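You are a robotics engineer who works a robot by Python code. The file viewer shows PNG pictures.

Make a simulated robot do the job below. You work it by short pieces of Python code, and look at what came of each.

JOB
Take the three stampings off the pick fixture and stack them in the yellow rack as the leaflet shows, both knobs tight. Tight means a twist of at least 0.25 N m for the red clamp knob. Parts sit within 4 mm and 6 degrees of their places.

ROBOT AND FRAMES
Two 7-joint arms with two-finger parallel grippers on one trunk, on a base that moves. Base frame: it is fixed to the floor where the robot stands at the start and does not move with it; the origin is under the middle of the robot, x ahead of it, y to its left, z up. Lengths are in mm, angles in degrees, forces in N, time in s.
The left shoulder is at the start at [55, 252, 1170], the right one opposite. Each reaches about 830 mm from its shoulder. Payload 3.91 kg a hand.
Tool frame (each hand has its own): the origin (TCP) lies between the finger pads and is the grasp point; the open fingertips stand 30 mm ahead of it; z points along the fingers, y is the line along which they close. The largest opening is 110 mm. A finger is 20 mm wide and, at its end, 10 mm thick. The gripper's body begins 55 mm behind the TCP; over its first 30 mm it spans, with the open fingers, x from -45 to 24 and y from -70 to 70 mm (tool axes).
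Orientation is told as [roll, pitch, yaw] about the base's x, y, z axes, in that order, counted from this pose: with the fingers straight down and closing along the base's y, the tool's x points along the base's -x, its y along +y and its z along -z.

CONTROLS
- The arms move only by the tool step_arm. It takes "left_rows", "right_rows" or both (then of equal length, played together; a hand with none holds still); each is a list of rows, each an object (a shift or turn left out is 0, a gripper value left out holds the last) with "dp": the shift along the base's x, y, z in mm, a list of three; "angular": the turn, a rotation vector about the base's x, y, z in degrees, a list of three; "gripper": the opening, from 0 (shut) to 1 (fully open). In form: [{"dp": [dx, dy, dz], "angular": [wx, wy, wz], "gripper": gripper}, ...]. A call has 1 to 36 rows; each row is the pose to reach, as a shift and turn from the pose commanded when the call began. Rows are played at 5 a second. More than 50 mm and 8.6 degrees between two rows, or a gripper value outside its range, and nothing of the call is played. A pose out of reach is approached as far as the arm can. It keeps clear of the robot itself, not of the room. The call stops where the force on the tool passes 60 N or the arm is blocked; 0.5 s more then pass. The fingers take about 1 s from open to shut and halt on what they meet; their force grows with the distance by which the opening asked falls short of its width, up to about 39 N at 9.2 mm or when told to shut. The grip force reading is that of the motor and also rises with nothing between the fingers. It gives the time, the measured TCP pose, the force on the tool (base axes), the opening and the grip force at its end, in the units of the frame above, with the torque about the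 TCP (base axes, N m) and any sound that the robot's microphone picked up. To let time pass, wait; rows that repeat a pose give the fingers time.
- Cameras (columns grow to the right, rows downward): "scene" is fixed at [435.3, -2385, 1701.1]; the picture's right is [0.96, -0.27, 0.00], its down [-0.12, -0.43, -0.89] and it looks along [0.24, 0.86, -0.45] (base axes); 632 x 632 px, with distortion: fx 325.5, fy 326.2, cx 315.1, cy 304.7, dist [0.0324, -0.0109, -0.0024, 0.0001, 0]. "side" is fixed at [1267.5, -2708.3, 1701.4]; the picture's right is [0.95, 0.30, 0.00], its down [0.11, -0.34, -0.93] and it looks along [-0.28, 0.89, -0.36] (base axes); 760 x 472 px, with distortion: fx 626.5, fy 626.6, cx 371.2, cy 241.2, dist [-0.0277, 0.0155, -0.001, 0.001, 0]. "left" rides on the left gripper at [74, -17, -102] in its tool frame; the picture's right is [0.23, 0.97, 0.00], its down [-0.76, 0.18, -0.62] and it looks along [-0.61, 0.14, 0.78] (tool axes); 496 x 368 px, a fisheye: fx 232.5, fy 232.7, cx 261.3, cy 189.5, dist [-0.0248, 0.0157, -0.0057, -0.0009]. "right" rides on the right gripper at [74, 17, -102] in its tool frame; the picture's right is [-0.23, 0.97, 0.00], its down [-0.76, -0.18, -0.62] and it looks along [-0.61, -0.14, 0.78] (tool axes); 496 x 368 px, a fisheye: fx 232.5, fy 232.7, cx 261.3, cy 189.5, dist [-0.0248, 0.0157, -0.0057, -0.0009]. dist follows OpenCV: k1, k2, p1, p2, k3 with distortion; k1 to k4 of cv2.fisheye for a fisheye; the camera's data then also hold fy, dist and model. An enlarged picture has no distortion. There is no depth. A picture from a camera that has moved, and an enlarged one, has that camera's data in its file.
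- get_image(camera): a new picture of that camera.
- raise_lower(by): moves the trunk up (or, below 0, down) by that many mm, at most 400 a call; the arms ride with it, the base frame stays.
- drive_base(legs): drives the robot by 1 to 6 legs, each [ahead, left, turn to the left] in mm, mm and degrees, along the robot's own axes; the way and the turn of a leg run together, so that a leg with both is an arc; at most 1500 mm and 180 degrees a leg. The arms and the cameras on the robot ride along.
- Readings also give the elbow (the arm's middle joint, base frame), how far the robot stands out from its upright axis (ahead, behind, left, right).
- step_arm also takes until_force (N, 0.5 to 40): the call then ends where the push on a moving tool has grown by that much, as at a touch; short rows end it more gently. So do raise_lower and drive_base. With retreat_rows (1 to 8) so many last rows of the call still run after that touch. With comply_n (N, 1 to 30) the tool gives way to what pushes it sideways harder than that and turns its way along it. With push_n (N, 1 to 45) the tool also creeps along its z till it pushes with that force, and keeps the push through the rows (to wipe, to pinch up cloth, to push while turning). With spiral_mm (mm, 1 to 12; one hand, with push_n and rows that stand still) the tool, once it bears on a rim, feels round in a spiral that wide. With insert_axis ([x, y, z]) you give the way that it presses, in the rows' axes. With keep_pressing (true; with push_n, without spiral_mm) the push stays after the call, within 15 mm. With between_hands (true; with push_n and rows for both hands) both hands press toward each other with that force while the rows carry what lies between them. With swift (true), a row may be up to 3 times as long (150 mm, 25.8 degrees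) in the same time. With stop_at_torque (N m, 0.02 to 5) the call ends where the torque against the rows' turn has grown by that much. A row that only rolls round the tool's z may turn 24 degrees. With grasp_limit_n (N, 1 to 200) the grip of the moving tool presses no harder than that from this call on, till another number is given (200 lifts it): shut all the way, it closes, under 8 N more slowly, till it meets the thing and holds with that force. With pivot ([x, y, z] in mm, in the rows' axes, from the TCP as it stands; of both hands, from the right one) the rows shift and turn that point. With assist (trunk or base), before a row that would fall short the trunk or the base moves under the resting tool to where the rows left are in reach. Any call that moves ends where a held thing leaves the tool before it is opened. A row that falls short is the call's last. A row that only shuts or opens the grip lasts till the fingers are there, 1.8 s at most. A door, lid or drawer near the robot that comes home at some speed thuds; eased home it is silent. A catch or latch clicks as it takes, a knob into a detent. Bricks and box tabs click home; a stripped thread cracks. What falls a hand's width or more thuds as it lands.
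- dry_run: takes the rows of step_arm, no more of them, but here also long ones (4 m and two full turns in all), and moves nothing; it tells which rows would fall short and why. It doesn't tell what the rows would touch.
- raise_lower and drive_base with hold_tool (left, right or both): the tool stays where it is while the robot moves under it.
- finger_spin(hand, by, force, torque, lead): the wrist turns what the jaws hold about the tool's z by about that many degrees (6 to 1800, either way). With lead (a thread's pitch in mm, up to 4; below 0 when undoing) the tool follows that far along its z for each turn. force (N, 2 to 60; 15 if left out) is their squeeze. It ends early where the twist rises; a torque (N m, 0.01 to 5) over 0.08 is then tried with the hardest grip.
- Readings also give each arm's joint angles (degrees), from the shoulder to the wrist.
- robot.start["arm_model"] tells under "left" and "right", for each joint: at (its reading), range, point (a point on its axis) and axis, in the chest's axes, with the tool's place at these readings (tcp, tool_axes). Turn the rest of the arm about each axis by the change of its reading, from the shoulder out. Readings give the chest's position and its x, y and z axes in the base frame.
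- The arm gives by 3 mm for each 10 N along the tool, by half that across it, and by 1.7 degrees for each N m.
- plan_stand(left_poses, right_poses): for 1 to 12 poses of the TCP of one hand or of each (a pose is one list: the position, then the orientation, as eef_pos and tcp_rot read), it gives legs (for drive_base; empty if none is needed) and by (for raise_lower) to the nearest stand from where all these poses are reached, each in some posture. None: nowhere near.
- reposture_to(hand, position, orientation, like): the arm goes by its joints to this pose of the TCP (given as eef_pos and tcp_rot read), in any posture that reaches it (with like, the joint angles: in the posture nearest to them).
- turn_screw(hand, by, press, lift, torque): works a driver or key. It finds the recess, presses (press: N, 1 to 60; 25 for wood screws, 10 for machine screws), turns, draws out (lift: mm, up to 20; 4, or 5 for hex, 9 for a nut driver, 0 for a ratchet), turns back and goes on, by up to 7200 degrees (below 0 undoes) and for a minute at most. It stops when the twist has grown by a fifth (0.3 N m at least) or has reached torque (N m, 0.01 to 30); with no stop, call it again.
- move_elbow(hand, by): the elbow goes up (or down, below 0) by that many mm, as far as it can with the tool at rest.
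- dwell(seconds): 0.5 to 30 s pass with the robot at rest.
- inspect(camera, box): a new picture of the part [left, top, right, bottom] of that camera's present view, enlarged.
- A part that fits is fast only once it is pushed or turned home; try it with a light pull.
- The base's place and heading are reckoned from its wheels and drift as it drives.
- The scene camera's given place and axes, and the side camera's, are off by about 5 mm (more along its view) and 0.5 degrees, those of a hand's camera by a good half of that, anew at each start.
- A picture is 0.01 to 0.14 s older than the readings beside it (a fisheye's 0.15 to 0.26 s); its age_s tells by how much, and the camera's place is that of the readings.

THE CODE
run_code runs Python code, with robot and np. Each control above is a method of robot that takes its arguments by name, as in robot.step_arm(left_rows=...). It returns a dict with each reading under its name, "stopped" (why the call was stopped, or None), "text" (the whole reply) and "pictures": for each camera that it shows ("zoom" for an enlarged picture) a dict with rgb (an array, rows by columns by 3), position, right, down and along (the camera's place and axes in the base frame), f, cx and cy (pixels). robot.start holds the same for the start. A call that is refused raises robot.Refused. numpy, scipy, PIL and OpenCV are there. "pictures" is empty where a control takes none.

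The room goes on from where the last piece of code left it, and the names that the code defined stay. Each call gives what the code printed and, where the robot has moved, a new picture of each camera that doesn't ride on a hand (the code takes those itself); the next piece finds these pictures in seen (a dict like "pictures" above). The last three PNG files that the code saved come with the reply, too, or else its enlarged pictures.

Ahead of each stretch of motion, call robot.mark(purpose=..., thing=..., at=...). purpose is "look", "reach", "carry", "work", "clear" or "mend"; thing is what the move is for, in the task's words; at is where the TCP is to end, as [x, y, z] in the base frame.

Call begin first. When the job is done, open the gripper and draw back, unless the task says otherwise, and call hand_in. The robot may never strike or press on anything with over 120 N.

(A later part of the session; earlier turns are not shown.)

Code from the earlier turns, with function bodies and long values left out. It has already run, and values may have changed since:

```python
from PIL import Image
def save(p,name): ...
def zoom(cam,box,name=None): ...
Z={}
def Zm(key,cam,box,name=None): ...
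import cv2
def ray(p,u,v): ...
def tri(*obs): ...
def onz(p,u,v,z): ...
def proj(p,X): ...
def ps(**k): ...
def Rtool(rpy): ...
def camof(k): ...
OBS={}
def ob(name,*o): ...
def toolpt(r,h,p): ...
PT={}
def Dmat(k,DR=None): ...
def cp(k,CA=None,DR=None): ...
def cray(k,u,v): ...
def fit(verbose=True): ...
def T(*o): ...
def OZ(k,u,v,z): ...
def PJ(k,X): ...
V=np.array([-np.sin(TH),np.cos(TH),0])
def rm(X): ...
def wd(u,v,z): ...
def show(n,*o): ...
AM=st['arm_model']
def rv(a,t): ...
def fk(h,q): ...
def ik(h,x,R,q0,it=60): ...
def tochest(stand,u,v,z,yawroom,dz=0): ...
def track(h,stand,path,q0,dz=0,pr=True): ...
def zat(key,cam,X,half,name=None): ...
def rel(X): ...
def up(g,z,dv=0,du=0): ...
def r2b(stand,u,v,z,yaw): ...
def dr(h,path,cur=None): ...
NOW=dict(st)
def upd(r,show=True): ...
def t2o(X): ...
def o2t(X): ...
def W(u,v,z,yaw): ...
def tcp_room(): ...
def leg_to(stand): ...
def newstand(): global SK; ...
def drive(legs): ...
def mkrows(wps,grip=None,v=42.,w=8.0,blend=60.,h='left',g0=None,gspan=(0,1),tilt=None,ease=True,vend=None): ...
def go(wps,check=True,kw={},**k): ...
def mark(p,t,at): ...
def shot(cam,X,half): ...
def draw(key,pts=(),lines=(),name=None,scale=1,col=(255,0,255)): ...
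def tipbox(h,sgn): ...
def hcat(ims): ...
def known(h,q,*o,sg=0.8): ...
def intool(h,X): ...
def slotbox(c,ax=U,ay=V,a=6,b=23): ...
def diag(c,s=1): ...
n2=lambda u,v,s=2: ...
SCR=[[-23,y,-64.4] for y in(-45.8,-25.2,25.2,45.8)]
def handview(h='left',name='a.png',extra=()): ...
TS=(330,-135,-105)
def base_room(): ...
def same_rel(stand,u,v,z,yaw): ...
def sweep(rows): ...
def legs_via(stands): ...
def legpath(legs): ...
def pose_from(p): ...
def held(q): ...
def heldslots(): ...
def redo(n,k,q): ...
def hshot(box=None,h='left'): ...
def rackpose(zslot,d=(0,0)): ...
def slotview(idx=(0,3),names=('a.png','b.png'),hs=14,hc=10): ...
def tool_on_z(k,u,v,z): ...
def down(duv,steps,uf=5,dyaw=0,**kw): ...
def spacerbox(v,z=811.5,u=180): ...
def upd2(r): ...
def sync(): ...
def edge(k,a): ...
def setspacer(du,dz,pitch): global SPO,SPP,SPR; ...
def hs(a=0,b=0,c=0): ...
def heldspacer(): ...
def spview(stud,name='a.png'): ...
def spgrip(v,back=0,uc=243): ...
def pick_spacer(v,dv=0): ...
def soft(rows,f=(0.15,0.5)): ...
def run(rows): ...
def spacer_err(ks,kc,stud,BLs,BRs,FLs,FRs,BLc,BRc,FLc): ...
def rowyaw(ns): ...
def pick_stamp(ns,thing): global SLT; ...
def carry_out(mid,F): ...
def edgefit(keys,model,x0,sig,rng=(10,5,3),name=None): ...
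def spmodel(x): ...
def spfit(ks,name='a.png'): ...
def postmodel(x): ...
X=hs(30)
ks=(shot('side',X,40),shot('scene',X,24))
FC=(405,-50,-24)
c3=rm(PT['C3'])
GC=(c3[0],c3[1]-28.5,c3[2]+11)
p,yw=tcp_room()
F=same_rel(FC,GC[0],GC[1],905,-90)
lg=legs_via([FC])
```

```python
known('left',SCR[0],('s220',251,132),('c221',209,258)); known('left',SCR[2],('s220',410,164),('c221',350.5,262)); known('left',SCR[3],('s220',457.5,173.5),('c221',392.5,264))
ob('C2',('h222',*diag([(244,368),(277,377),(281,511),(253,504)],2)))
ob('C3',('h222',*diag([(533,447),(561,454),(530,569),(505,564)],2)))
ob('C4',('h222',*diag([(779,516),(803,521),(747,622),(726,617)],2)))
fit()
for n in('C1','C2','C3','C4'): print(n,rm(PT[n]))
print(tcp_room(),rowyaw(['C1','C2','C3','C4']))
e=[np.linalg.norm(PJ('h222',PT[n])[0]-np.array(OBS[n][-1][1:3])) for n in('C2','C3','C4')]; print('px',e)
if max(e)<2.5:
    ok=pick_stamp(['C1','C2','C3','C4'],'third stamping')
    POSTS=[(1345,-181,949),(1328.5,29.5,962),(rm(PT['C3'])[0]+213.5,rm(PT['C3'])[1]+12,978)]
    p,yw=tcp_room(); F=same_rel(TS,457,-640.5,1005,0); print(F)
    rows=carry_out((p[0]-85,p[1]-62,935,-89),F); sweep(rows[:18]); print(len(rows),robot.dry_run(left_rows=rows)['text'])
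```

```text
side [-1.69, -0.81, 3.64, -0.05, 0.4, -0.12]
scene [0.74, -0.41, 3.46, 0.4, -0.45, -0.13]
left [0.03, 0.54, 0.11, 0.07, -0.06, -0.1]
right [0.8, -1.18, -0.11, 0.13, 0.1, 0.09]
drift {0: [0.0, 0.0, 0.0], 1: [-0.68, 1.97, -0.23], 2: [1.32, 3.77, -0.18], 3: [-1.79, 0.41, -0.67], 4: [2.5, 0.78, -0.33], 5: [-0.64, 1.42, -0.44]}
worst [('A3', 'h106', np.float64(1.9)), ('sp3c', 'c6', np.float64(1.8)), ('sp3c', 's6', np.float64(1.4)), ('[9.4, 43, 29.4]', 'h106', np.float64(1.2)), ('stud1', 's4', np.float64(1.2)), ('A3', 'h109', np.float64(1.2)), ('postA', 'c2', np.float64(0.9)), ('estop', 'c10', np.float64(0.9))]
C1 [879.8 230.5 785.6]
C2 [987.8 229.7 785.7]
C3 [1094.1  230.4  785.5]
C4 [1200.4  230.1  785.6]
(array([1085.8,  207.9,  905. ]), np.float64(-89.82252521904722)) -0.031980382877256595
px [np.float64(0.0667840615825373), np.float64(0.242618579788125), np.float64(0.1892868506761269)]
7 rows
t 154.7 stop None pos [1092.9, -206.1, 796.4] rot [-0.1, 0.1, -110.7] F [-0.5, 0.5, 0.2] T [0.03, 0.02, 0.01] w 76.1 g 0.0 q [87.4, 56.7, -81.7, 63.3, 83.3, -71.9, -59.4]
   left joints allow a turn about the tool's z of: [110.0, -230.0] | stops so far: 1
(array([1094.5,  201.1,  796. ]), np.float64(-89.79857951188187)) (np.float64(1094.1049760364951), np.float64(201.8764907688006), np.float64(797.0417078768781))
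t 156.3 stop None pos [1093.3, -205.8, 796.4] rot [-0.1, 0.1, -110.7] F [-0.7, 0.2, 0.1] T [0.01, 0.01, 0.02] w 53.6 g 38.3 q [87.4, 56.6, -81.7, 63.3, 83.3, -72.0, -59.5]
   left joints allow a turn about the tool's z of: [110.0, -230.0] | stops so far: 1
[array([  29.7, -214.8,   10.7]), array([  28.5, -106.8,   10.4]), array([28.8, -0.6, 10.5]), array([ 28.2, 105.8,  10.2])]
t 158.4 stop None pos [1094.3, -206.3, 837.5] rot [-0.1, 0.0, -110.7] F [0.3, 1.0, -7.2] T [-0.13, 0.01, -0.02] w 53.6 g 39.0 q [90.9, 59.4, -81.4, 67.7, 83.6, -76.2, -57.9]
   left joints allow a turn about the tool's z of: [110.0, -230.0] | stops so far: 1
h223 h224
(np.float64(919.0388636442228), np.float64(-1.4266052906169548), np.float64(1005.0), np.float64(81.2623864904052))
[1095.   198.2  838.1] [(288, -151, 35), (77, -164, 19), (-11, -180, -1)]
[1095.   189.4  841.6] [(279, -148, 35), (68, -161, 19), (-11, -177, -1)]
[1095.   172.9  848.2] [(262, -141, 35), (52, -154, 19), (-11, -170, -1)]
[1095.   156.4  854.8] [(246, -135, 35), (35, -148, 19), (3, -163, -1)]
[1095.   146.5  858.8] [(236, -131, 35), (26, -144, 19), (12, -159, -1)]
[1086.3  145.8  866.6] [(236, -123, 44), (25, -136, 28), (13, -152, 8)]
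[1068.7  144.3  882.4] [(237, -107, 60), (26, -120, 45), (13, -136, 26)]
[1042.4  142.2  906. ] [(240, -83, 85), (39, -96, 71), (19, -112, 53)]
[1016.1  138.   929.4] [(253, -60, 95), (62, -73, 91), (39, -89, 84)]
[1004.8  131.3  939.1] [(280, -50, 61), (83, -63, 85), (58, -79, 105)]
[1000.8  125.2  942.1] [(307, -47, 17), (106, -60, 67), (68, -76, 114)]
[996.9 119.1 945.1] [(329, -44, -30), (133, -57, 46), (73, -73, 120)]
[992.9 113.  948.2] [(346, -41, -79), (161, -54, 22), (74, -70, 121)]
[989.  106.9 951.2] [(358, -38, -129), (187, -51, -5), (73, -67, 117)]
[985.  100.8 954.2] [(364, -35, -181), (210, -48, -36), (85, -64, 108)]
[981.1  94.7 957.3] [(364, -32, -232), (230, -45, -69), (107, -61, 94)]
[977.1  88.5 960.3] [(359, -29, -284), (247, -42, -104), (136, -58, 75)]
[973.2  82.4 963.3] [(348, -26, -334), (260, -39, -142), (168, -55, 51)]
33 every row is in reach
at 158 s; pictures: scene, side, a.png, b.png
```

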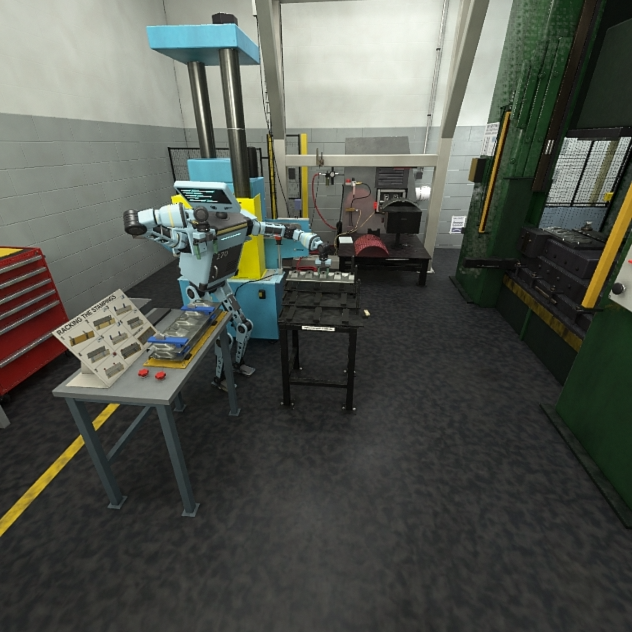

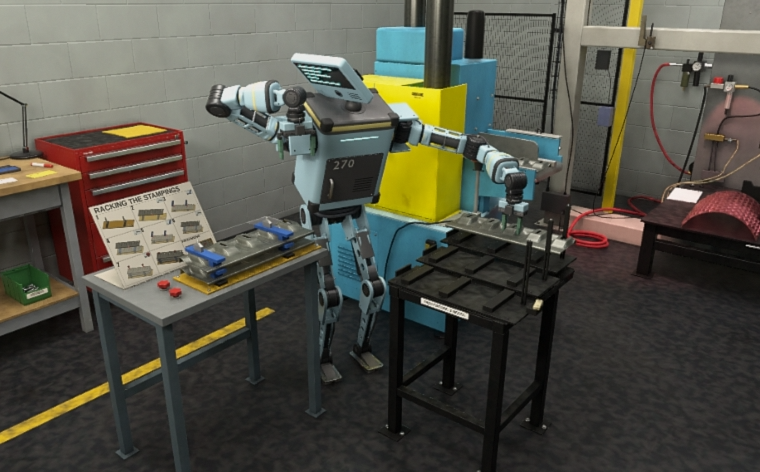

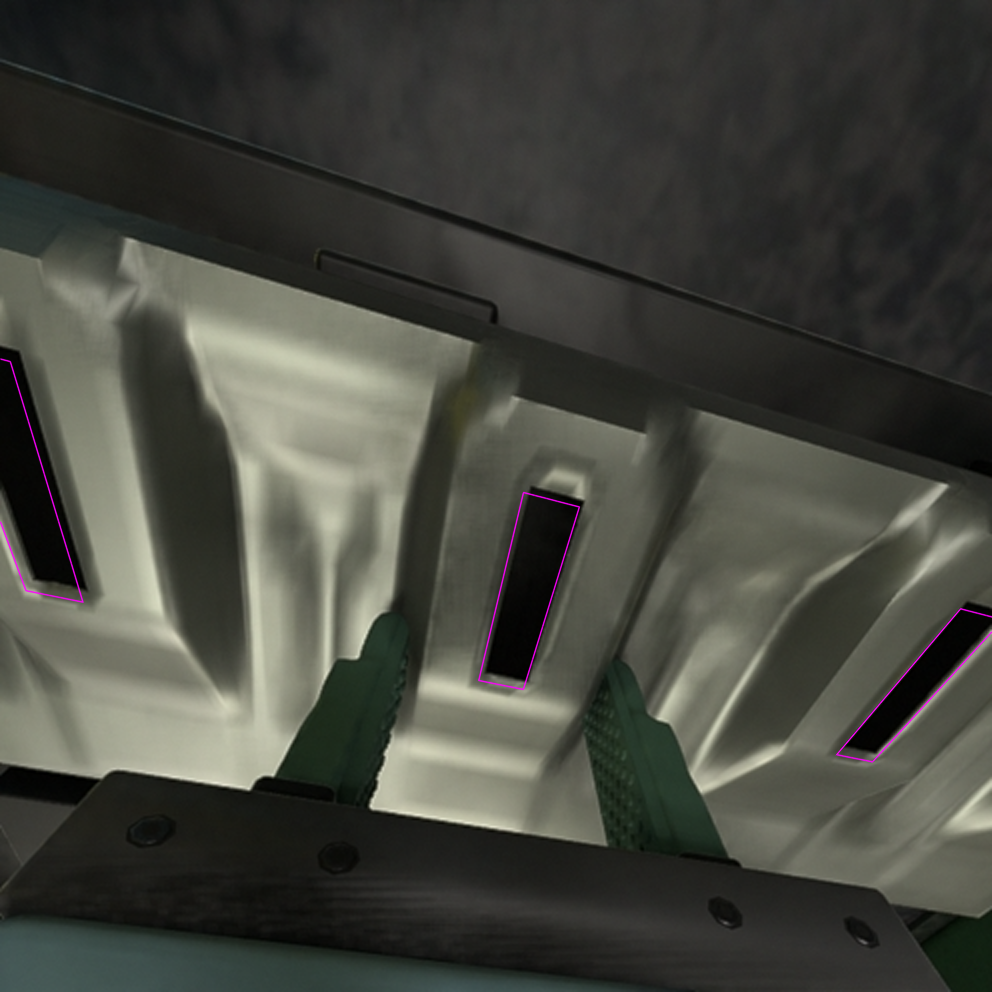

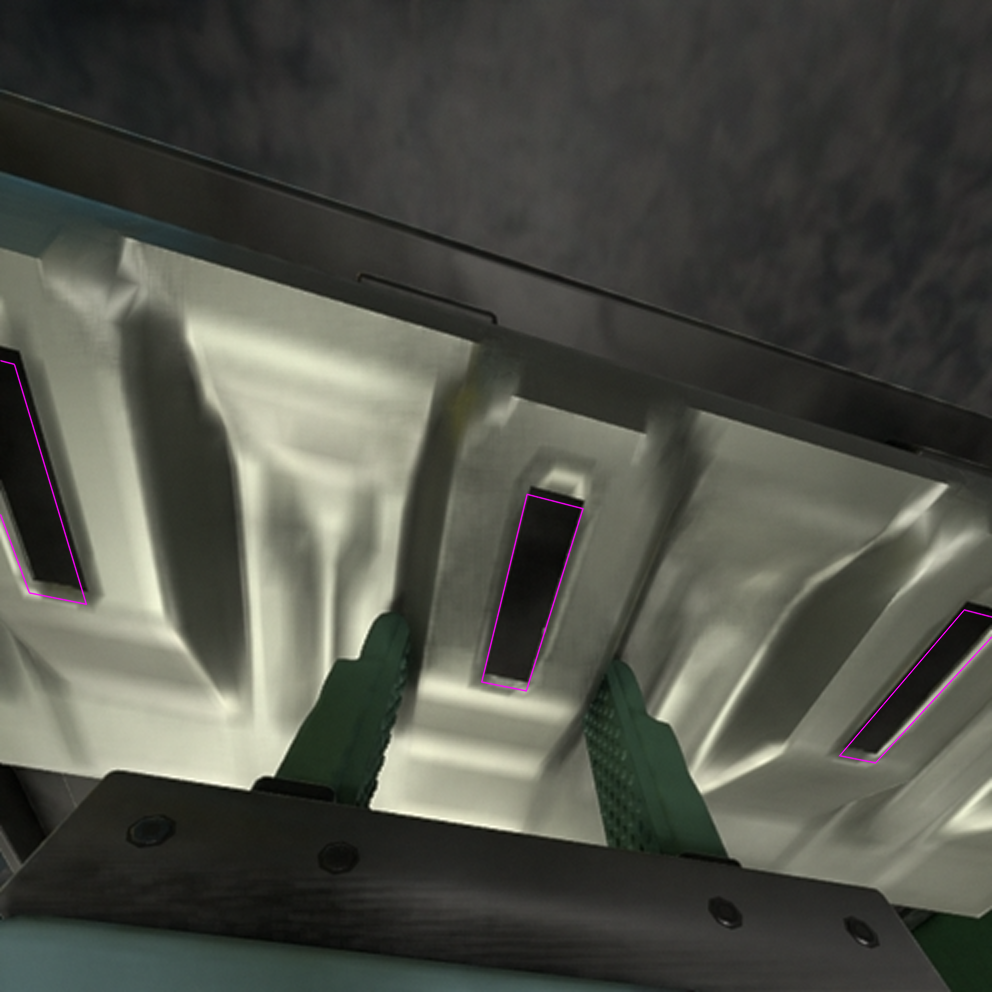

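```python
X=wd(1307,242,900); ks=(shot('side',X,40),shot('scene',X,24)); Image.fromarray(hcat([draw(k,lines=[[wd(*POSTS[2][:2],830),wd(*POSTS[2])]]) for k in ks])).save('a.png')
show('panel top right front',('s7',538,297),('c7',372,226))
show('panel start button',('s9',291,380),('c8',47,507))
print('panel top',[ (lambda o,d,v: rm(o+d*(v-o@V)/(d@V)))(*ray(cp('s9'),*a),v) for a in[(410,212),(478,207)] for v in (347,420)])
for j4 in (2,10,20,30,40,50):
    q=list(AM['left']['at']); q[3]=j4; x,R,P,A=fk('left',q); print(j4,round(np.linalg.norm(P[5]-P[1]),1),end='; ')
print()
K1=rm(PT['knob1']); K2=rm(PT['knob2']); print(K1,K2)
for hd in (-150,-156,-162):
    KS=(330,-148,hd); print(hd)
    for yaw in (-180,-90): track('left',KS,[(430,-855,1000,yaw),(K2[0],K2[1]+20,900,yaw),(K2[0],K2[1],817,yaw)],[105,50,-85,90,90,-90,0])
```

```text
panel top right front room [ 186.2  295.7 1170.4] base [ 280.9  207.9 1170.4] [8.4, 8.4]
panel start button room [-24.3 372.5 986. ] base [112.7 355.9 986. ] [0.4, 0.4]
panel top [array([ 128.8,  347. , 1147.7]), array([  67.2,  420. , 1130.9]), array([ 198.8,  347. , 1159.5]), array([ 139.3,  420. , 1143.1])]
2 641.0; 10 642.8; 20 640.7; 30 633.8; 40 622.0; 50 605.5; 
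[ 409.3 -996.1  805.8] [  491.8 -1006.8   805.6]
-150
(430, -855, 1000, -180) [73, 114, -63, 99, 104, -77, -43] err 0.0 mg 33 elbow [ -20.  567. 1251.]
(np.float64(491.79206600173165), np.float64(-986.7854240466918), 900, -180) [69, 91, -67, 51, 104, -75, -72] err 0.0 mg 40 elbow [  78.  585. 1164.]
(np.float64(491.79206600173165), np.float64(-1006.7854240466918), 817, -180) [65, 73, -55, 22, 97, -74, -86] err 0.1 mg 20 elbow [ 148.  563. 1091.]
(430, -855, 1000, -90) [73, 114, -63, 99, 104, -77, 47] err 0.0 mg 33 elbow [ -20.  567. 1252.]
(np.float64(491.79206600173165), np.float64(-986.7854240466918), 900, -90) [69, 91, -67, 51, 104, -75, 18] err 0.0 mg 40 elbow [  78.  585. 1164.]
(np.float64(491.79206600173165), np.float64(-1006.7854240466918), 817, -90) [65, 73, -55, 22, 97, -74, 4] err 0.1 mg 20 elbow [ 148.  563. 1091.]
-156
(430, -855, 1000, -180) [81, 122, -74, 100, 105, -76, -46] err 0.0 mg 25 elbow [ -71.  548. 1258.]
(np.float64(491.79206600173165), np.float64(-986.7854240466918), 900, -180) [83, 100, -90, 52, 113, -70, -76] err 0.0 mg 45 elbow [  33.  585. 1183.]
(np.float64(491.79206600173165), np.float64(-1006.7854240466918), 817, -180) [55, 82, -73, 26, 126, -67, -89] err 0.1 mg 24 elbow [ 101.  578. 1112.]
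(430, -855, 1000, -90) [81, 122, -74, 100, 105, -76, 44] err 0.0 mg 25 elbow [ -71.  548. 1258.]
(np.float64(491.79206600173165), np.float64(-986.7854240466918), 900, -90) [83, 100, -90, 52, 113, -70, 14] err 0.0 mg 45 elbow [  33.  585. 1183.]
(np.float64(491.79206600173165), np.float64(-1006.7854240466918), 817, -90) [55, 82, -73, 26, 126, -67, 1] err 0.1 mg 24 elbow [ 101.  578. 1112.]
-162
(430, -855, 1000, -180) [88, 131, -82, 100, 105, -76, -49] err 0.0 mg 16 elbow [-118.  524. 1258.]
(np.float64(491.79206600173165), np.float64(-986.7854240466918), 900, -180) [99, 107, -105, 51, 112, -71, -78] err 0.0 mg 40 elbow [ -16.  578. 1180.]
(np.float64(491.79206600173165), np.float64(-1006.7854240466918), 817, -180) [48, 86, -97, 25, 160, -63, -98] err 0.3 mg 4 elbow [  73.  582. 1121.]
(430, -855, 1000, -90) [88, 131, -82, 100, 105, -76, 41] err 0.0 mg 16 elbow [-118.  524. 1258.]
(np.float64(491.79206600173165), np.float64(-986.7854240466918), 900, -90) [99, 107, -105, 51, 112, -71, 12] err 0.0 mg 40 elbow [ -16.  578. 1180.]
(np.float64(491.79206600173165), np.float64(-1006.7854240466918), 817, -90) [48, 86, -97, 25, 160, -63, -8] err 0.3 mg 4 elbow [  73.  582. 1121.]
at 158 s; pictures: a.png
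```

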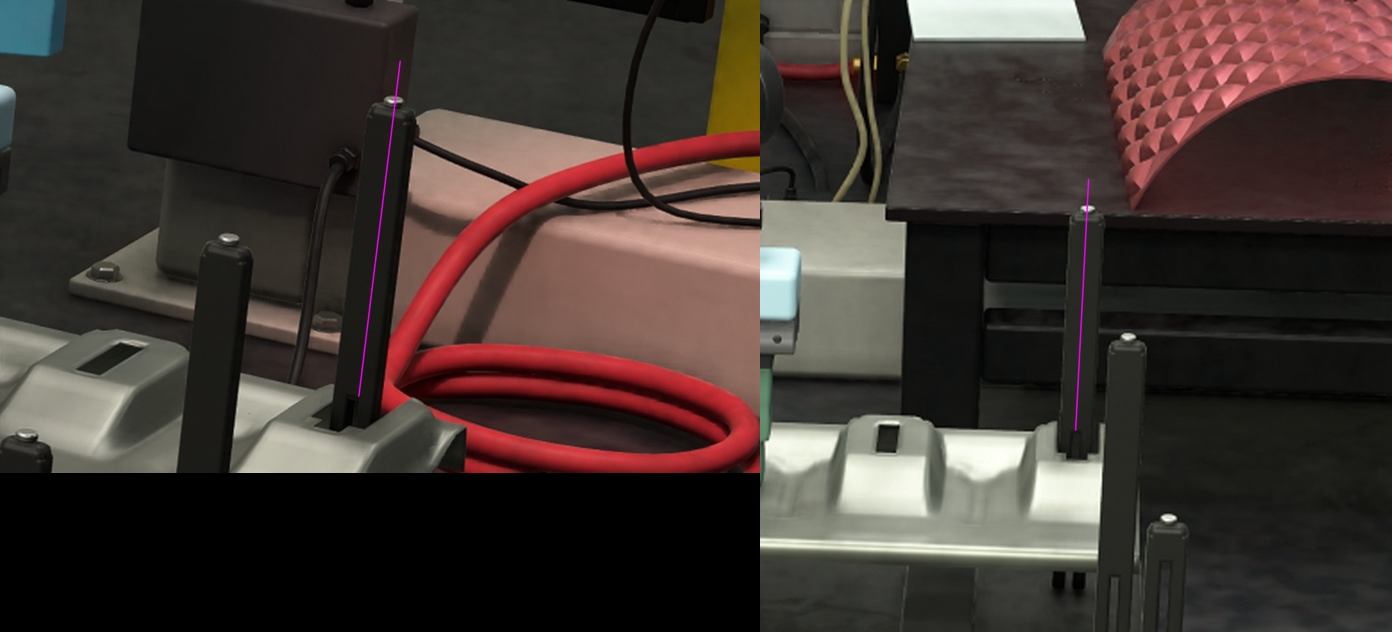

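```python
r=run(rows)
if r and not r['stopped']:
    lg=legs_via([(326,-136,-105)]); print(lg,legpath(lg))
    if min(legpath(lg).values())>294:
        r=drive(lg); sync(); slotview(hs=25,hc=16); handview(name='c.png')
```

```text
33 rows
t 165.5 stop None pos [855.1, -331.9, 1005.9] rot [0.1, 0.1, 60.0] F [-0.7, -0.3, -6.5] T [0.07, -0.06, -0.01] w 53.6 g 38.9 q [104.8, 53.2, -75.2, 114.0, 88.7, -99.3, 164.5]
   left joints allow a turn about the tool's z of: [330.0, 0.0] | stops so far: 1
[[49.36629805841831, -113.20388206397025, -81.26238649040522]] {'legF': 300.7, 'legB': 303.7, 'fixF': 504.1, 'fixB': 495.6}
t 169.4 stop None pos [209.6, -769.2, 1005.9] rot [0.0, 0.0, -19.6] F [0.4, -0.1, -7.1] T [-0.02, -0.12, -0.02] w 53.6 g 38.8 q [104.8, 53.2, -75.3, 113.9, 88.6, -99.4, 164.5]
   stops so far: 1
stand 6 [255.2, -245.3, -124.1] room [ 325.1 -134.2    0. ] -103.23761350959478 chest [235.7, -280.3, 1179.0]
[('s227', 'c228'), ('s229', 'c230')]
('s231', 'c232')
at 169 s; pictures: scene, side, a.png, b.png, c.png
```

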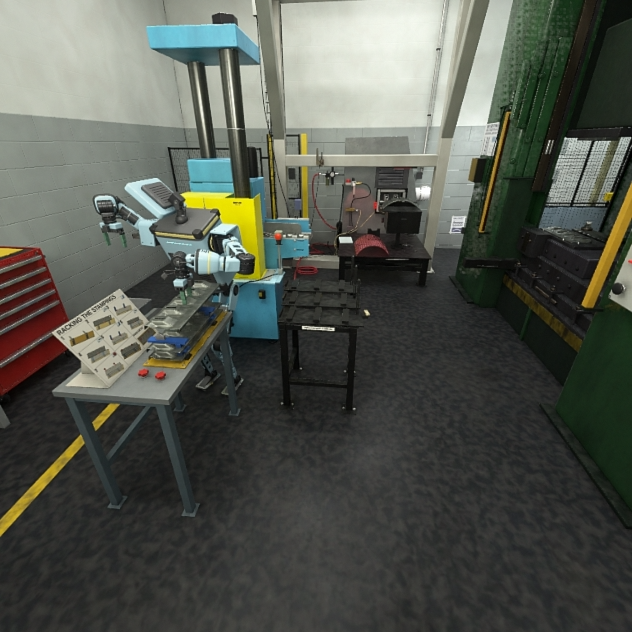

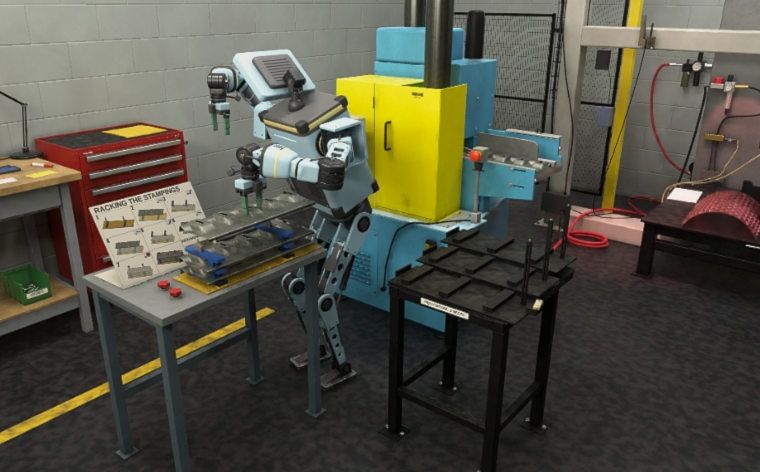

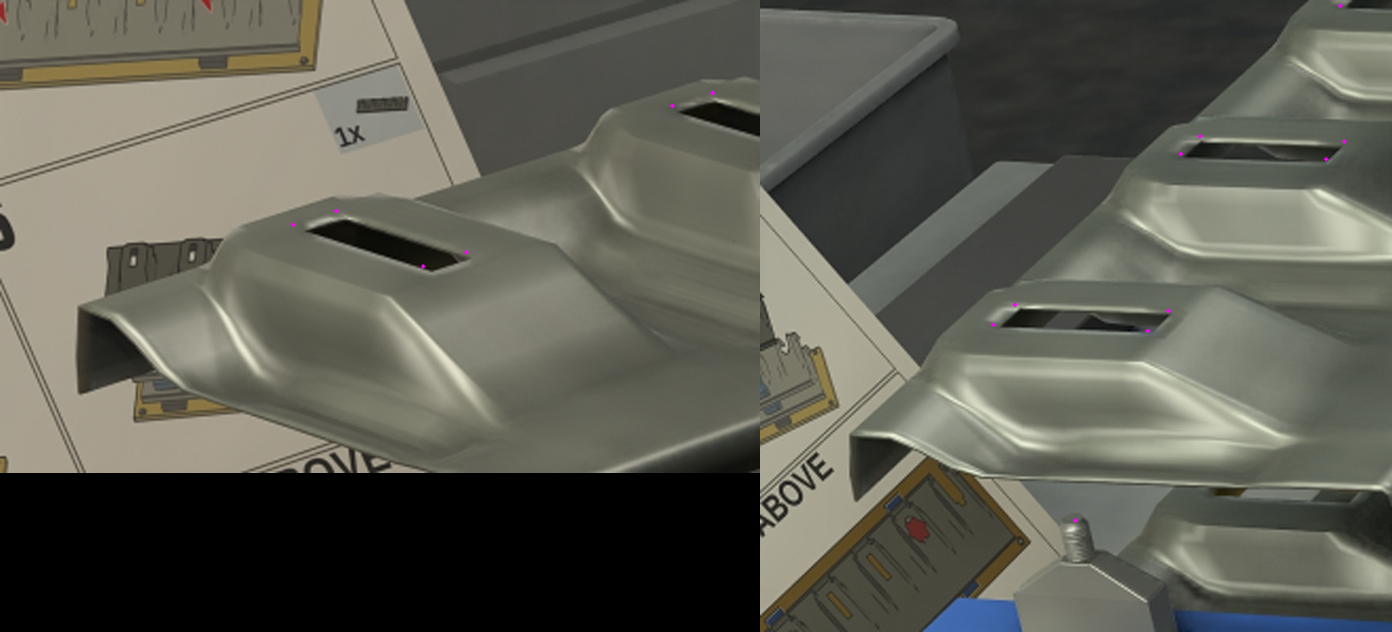

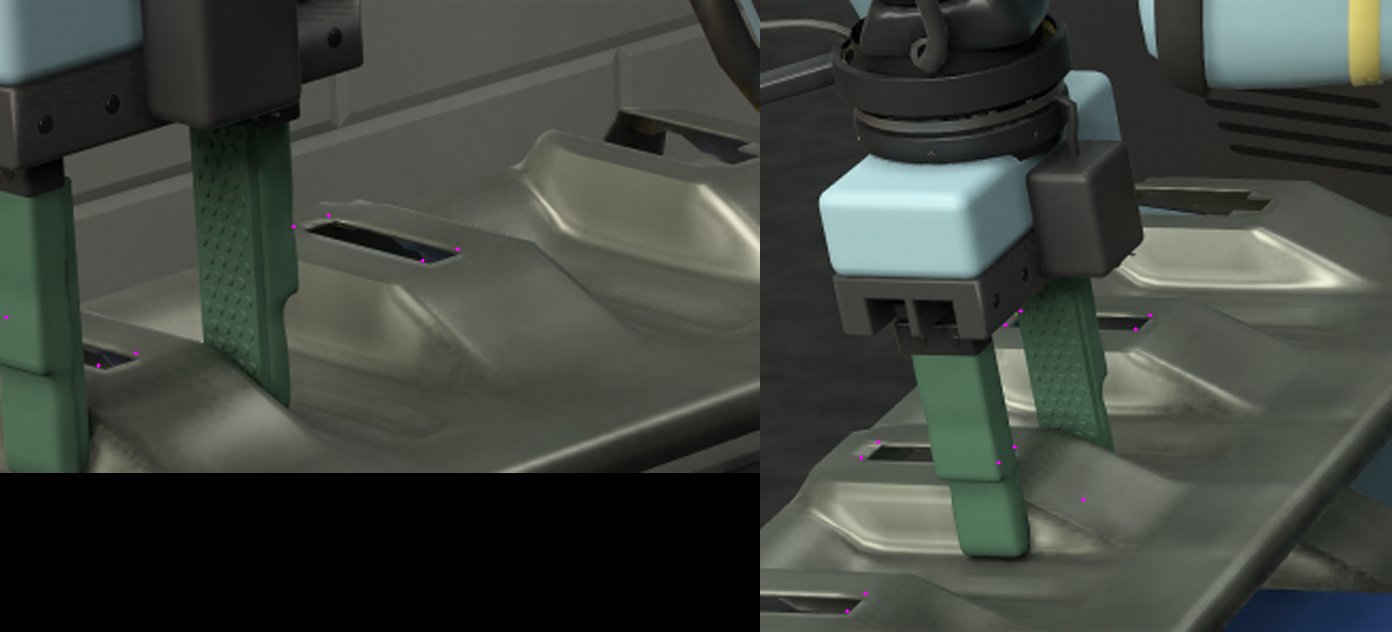

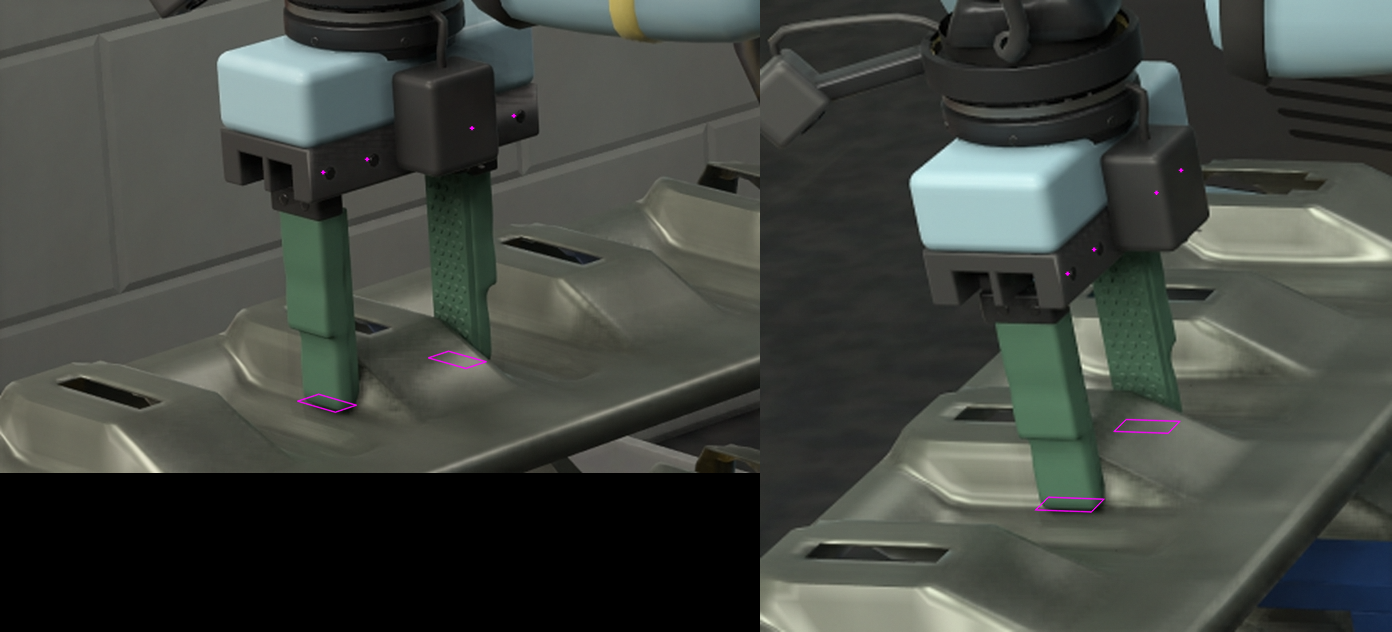

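```python
SLT=[np.array([29.2,y,11.3]) for y in(-213.9,-106.8,0.2,107.3)]
known('left',SCR[0],('s231',329,173),('c232',311,274)); known('left',SCR[1],('s231',373,160),('c232',338,249)); known('left',SCR[3],('s231',519,117))
n1=known('left',SLT[0],('s227',*diag([(306,232),(344,219),(467,259),(431,272)])),('c228',*diag([(241,329),(259,309),(408,313),(391,334)])),sg=1.0)
n4=known('left',SLT[3],('s229',*diag([(307,231),(336,221),(461,255),(431,265)])),sg=1.0)
fit(); print(rm(PT[n1]),rm(PT[n4]),[rm(held(s)) for s in SLT])
P=rackpose(934); print(P)
mark('carry','third stamping',W(*rackpose(918)))
r=go([W(P[0],P[1],P[2]+25,P[3]),W(*P)],v=18,blend=15); sync()
print([rm(held(s)) for s in SLT],tcp_room(),NOW['left_tcp_rot'])
slotview()
u,v=PJ(hshot(),held(SLT[3]))[0]; k=hshot([int(u-45),int(v-45),int(u+45),int(v+45)]); draw(k,name='c.png',scale=1.5); print(k)
```

```text
side [-1.96, -1.17, 3.61, -0.06, 0.41, -0.11]
scene [0.91, -0.7, 3.83, 0.39, -0.46, -0.13]
left [0.02, 0.52, 0.11, 0.07, -0.06, -0.1]
right [0.75, -1.41, -0.21, 0.16, 0.1, 0.09]
drift {0: [0.0, 0.0, 0.0], 1: [-0.75, 2.05, -0.23], 2: [1.13, 3.89, -0.17], 3: [-1.88, 0.47, -0.66], 4: [2.26, 0.9, -0.31], 5: [-0.69, 2.16, -0.49], 6: [2.41, 2.36, -0.65]}
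worst [('A3', 'h106', np.float64(1.9)), ('sp3c', 'c6', np.float64(1.8)), ('sp3c', 's6', np.float64(1.4)), ('[9.4, 43, 29.4]', 'h106', np.float64(1.2)), ('stud1', 's4', np.float64(1.2)), ('A3', 'h109', np.float64(1.1)), ('estop', 'c10', np.float64(0.9)), ('b3', 'r0', np.float64(0.9))]
[ 445.5 -853.4  993.6] [ 439.8 -532.   994.3] [array([ 446. , -852.9,  994.4]), array([ 444. , -745.8,  994.5]), array([ 441.9, -638.8,  994.5]), array([ 439.9, -531.7,  994.6])]
(np.float64(457.93591637529175), np.float64(-641.4721162167258), np.float64(945.3), np.float64(-0.09695674036362138))
6 rows
t 171.5 stop None pos [197.8, -766.7, 945.4] rot [0.1, -0.3, -20.6] F [0.9, -0.1, -6.8] T [-0.03, -0.08, -0.01] w 53.6 g 38.6 q [98.7, 51.1, -78.1, 112.4, 81.8, -94.2, 163.5]
   left joints allow a turn about the tool's z of: [330.0, -10.0] | stops so far: 1
[array([ 429.7, -855.4,  934.1]), array([ 429.7, -748.3,  934.2]), array([ 429.6, -641.3,  934.3]), array([ 429.6, -534.2,  934.4])] (array([ 458.8, -641.5,  945.7]), np.float64(0.028975700562341444)) [0.042625198782285566, -0.22197509754201106, -20.62040352208522]
[('s233', 'c234'), ('s235', 'c236')]
h238
at 172 s; pictures: scene, side, a.png, b.png, c.png
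```

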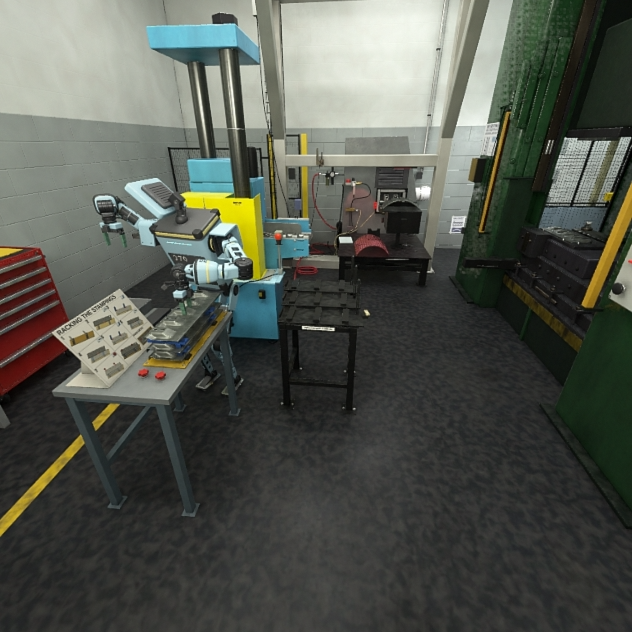

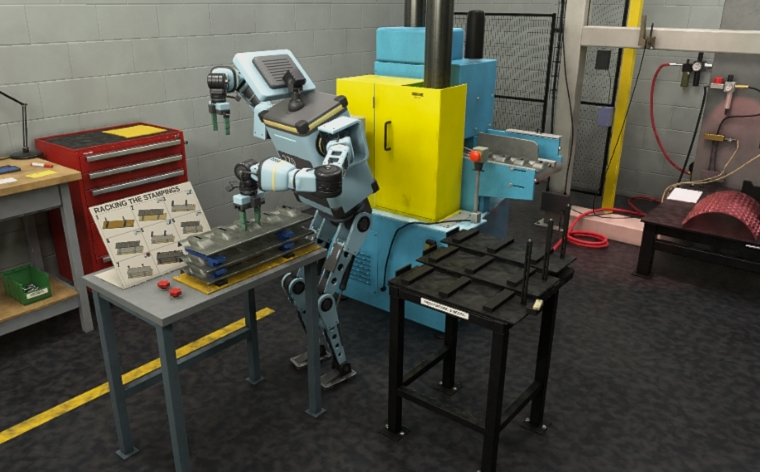

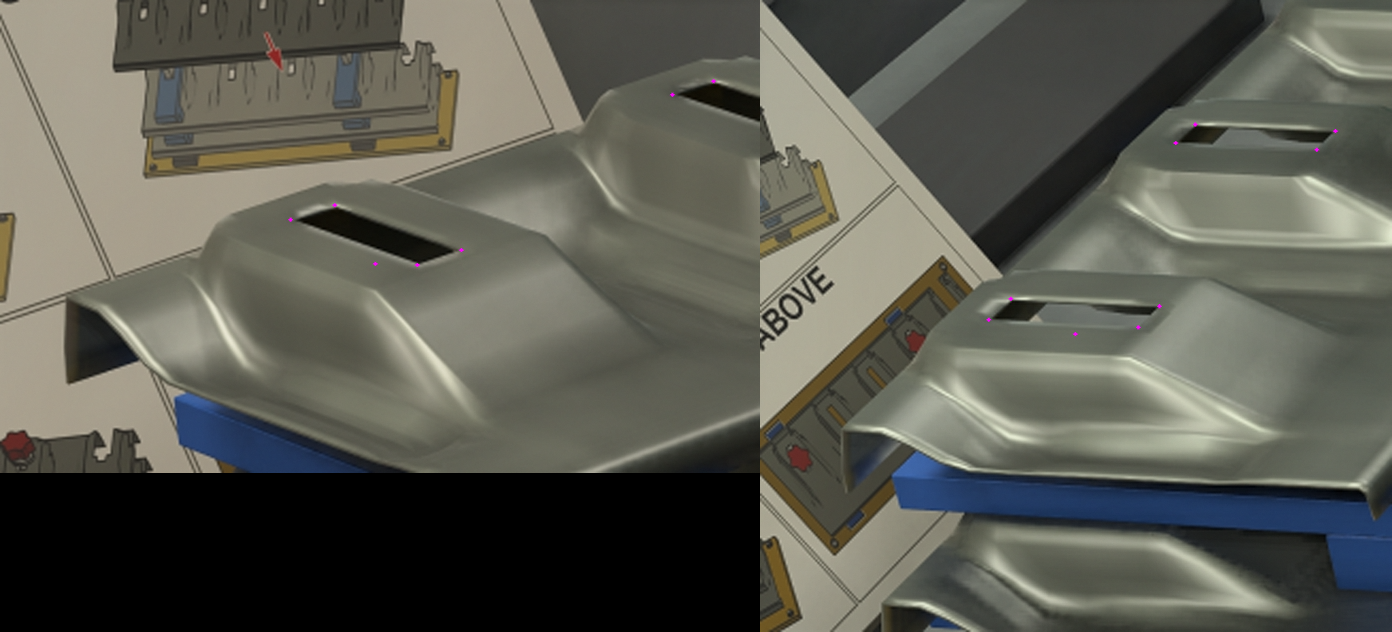

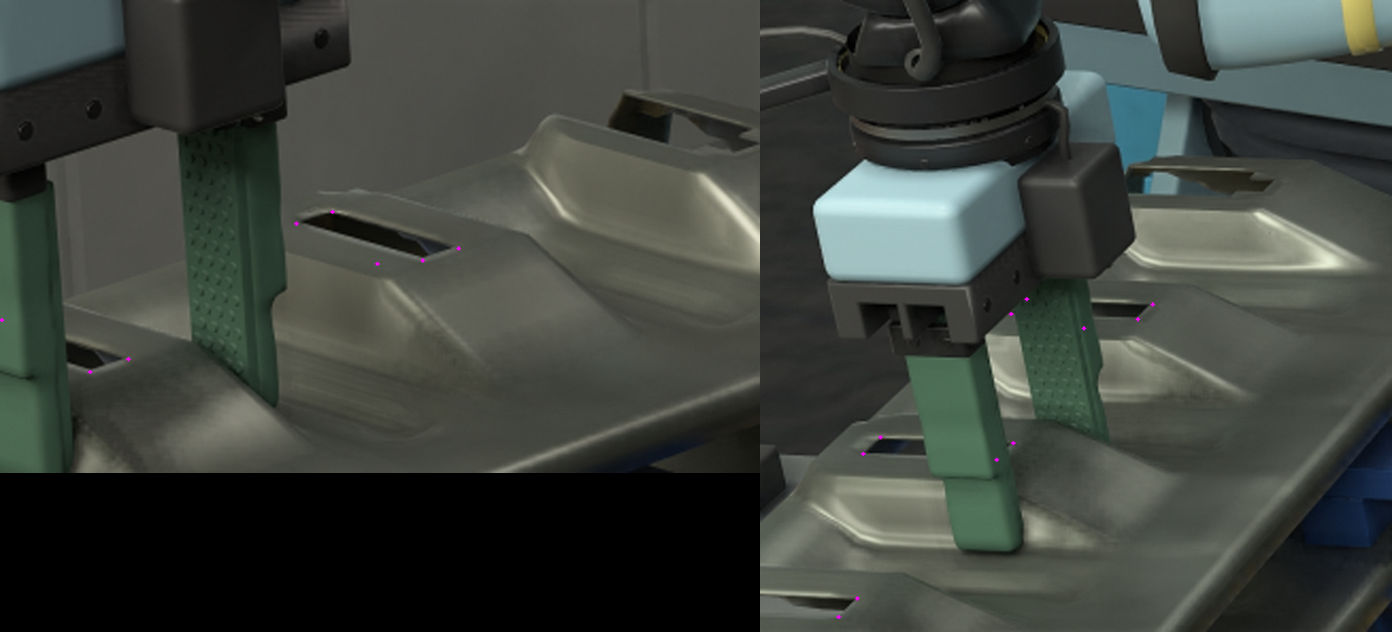

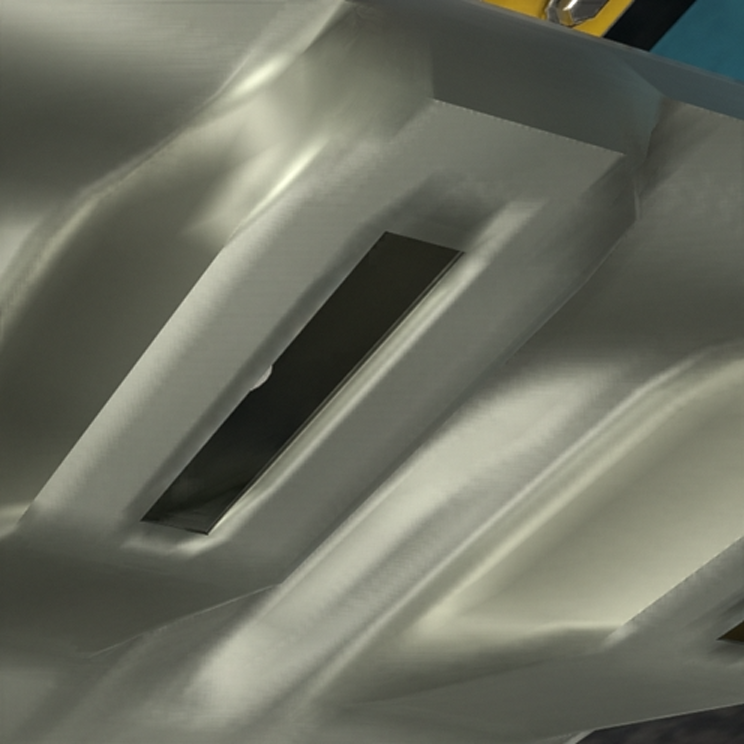

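```python
X1,e=T(('s233',*diag([(297,219),(334,206),(457,250),(420,264)])),('c234',*diag([(232,320),(251,299),(400,305),(383,327)]))); print('slot1',rm(X1),e)
print('slot4 front',rm(T(('s235',440,254.5),('c236',386,311.5))[0]))
for a,b,q in [((25,130),(227,305),SCR[0]),((93,109),(256,277),SCR[1])]:
    X,e=T(('s235',*a),('c236',*b)); print('screw',rm(X),rm(held(q)),e)
print('corner C',rm(T(('s233',66,297),('c234',84,429))[0]),'A',rm(T(('s123',59,313),('c124',79,441))[0]),'B',rm(T(('s196',78,301),('c197',78,438))[0]))
P1=edgefit(('s211','c212'),postmodel,[428,-855.5,903,21,5.3],[3,3,.1,.05,.05],rng=(5,3,3))[:2]; P2=edgefit(('s216','c217'),postmodel,[429,-534.3,903,21,5.3],[3,3,.1,.05,.05],rng=(5,3,3))[:2]; print(P1,P2,rm(PT['stud1']),rm(PT['stud2']))
k='h238'; print([tool_on_z(k,*n2(248,373,1.5),z) for z in (18,19)],np.mean([tool_on_z(k,*n2(*c,1.5),12) for c in [(386,231),(464,251),(208,534),(140,520)]],0))
```

```text
slot1 [ 430.3 -855.7  934.4] [0.0, 0.0]
slot4 front [ 453.5 -535.1  934.9]
screw [ 482.5 -686.3 1010.8] [ 481.6 -687.3 1010.1] [0.2, 0.2]
screw [ 482.1 -665.4 1010.7] [ 481.6 -666.7 1010.2] [0.1, 0.1]
corner C [ 388.9 -909.5  925.3] A [ 386.9 -910.3  921.4] B [ 385.7 -908.7  921.5]
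rms px 0.29
rms px 0.22
[ 427.9 -855.9] [ 429.1 -534.6] [ 428.4 -855.3  926.8] [ 428.9 -534.1  926.9]
[array([ 29.3, 105.6,  18. ]), array([ 28.9, 106.6,  19. ])] [ 29.3 107.4  12. ]
at 172 s; pictures: none, as the robot has not moved
```

```python
r=down((-1.1,-0.1),[0.5,1,1.5]+[2]*10,dyaw=-0.32)
sync(); print([rm(held(s)) for s in SLT])
slotview()
u,v=PJ(hshot(),held(SLT[3]))[0]; k=hshot([int(u-45),int(v-45),int(u+45),int(v+45)]); draw(k,name='c.png',scale=1.5); print(k)
```

```text
t 174.5 stop stopped in row 12 (left hand): the force on the tool changed by as much as was asked; the commanded pose now lies on the row's line, as far along as the tool got pos [196.0, -766.2, 928.6] rot [-0.1, 0.1, -21.1] F [0.1, 0.3, -4.9] T [-0.07, -0.05, 0.02] w 53.6 g 39.1 q [96.7, 51.0, -78.7, 111.8, 79.8, -92.2, 162.6]
   left joints allow a turn about the tool's z of: [330.0, -10.0] | stops so far: 1 | stopped in row 12 (left hand): the force on the tool changed by as much as was asked; the commanded pose now lies on the row's line, as far along as the tool got
[array([ 427.1, -855. ,  917.8]), array([ 428. , -747.9,  917.6]), array([ 428.8, -640.9,  917.3]), array([ 429.6, -533.8,  917. ])]
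[('s239', 'c240'), ('s241', 'c242')]
h244
at 175 s; pictures: scene, side, a.png, b.png, c.png
```

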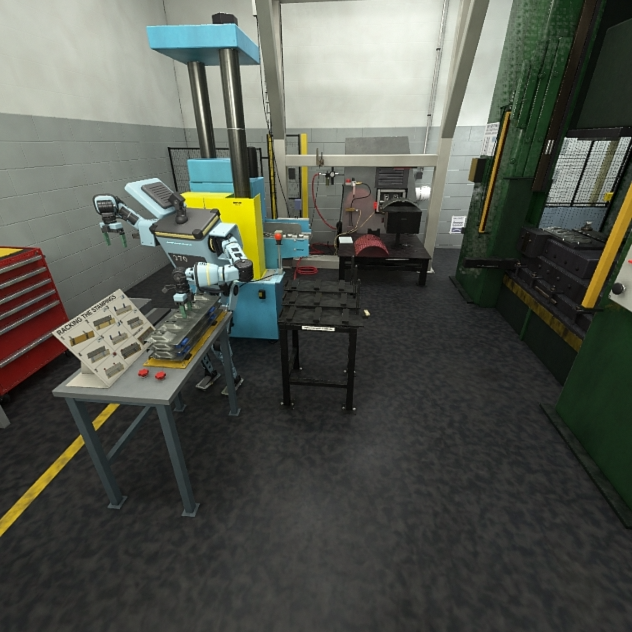

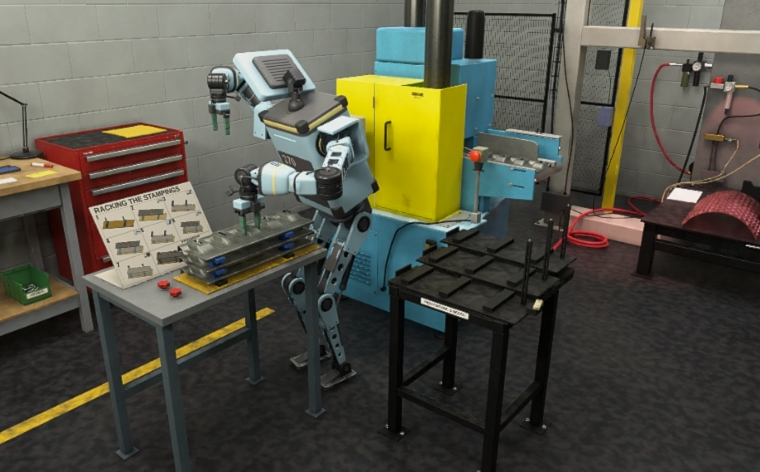

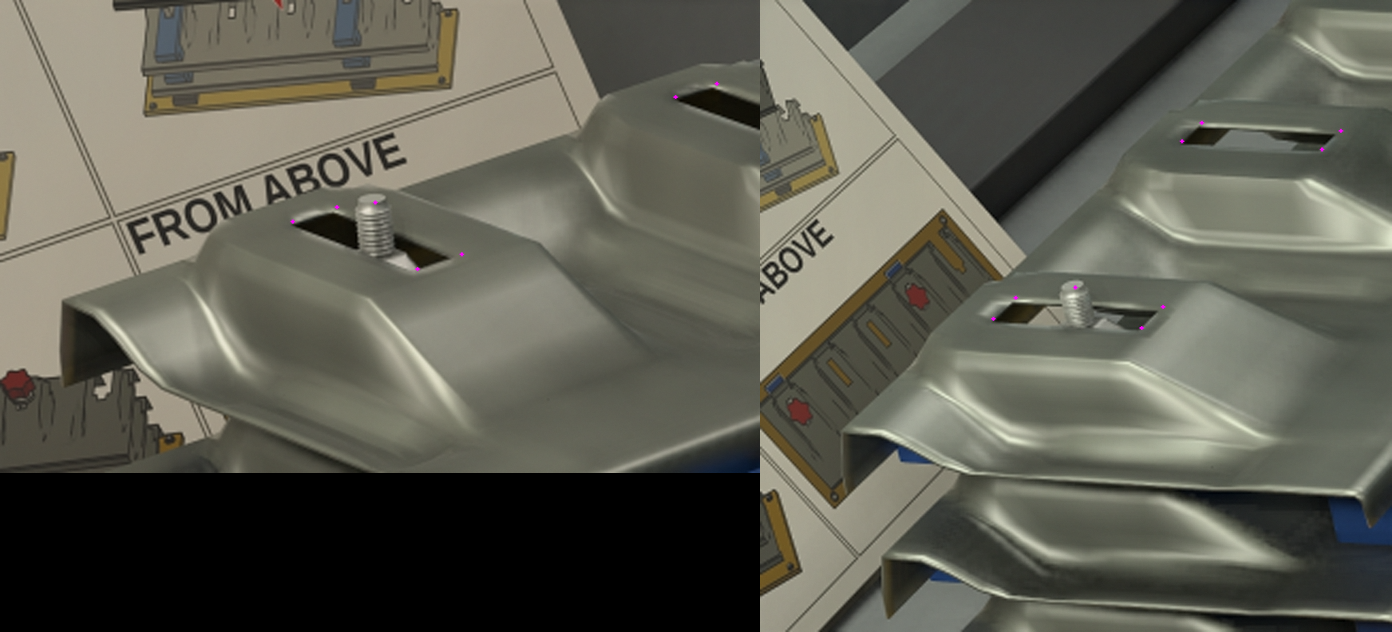

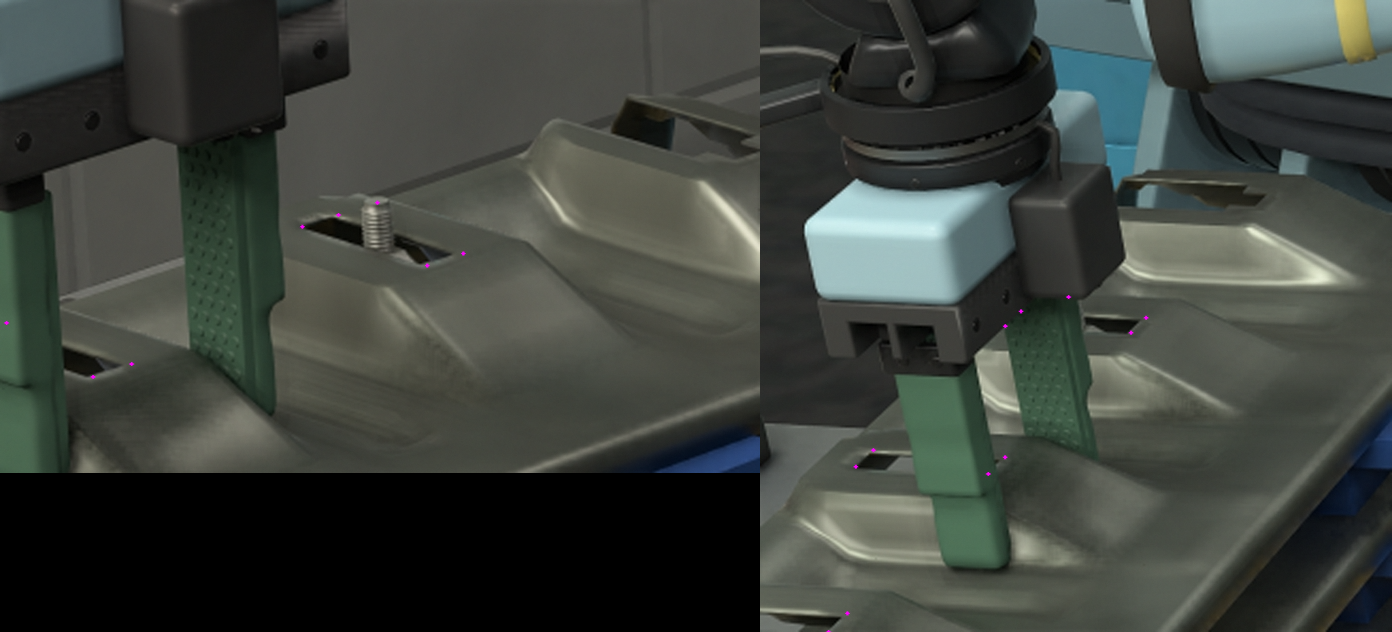

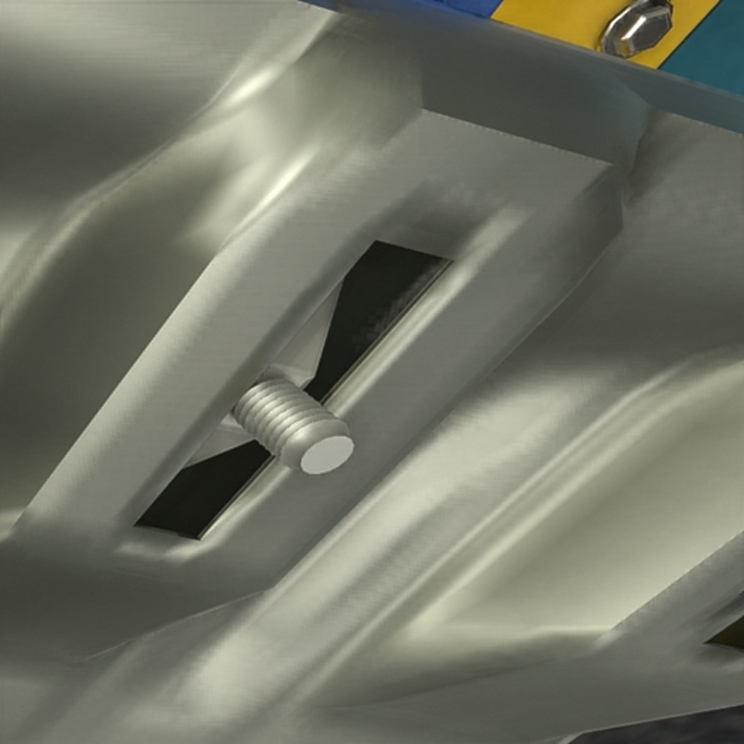

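```python
X=(PT['knob1']+PT['knob2'])/2+[0,0,-10]; kk=(shot('side',X,14),shot('scene',X,14)); print(kk)
Image.fromarray(cv2.resize(Z[kk[0]]['rgb'][80:400,100:660],None,fx=2,fy=2,interpolation=cv2.INTER_CUBIC)).save('a.png')
Image.fromarray(cv2.resize(Z[kk[1]]['rgb'][160:480,30:600],None,fx=2,fy=2,interpolation=cv2.INTER_CUBIC)).save('b.png')
print(rm(PT['knob1']),rm(PT['knob2']))
```

```text
('s245', 'c246')
[ 409.8 -996.4  806.4] [  492.2 -1007.2   806.1]
at 175 s; pictures: a.png, b.png
```

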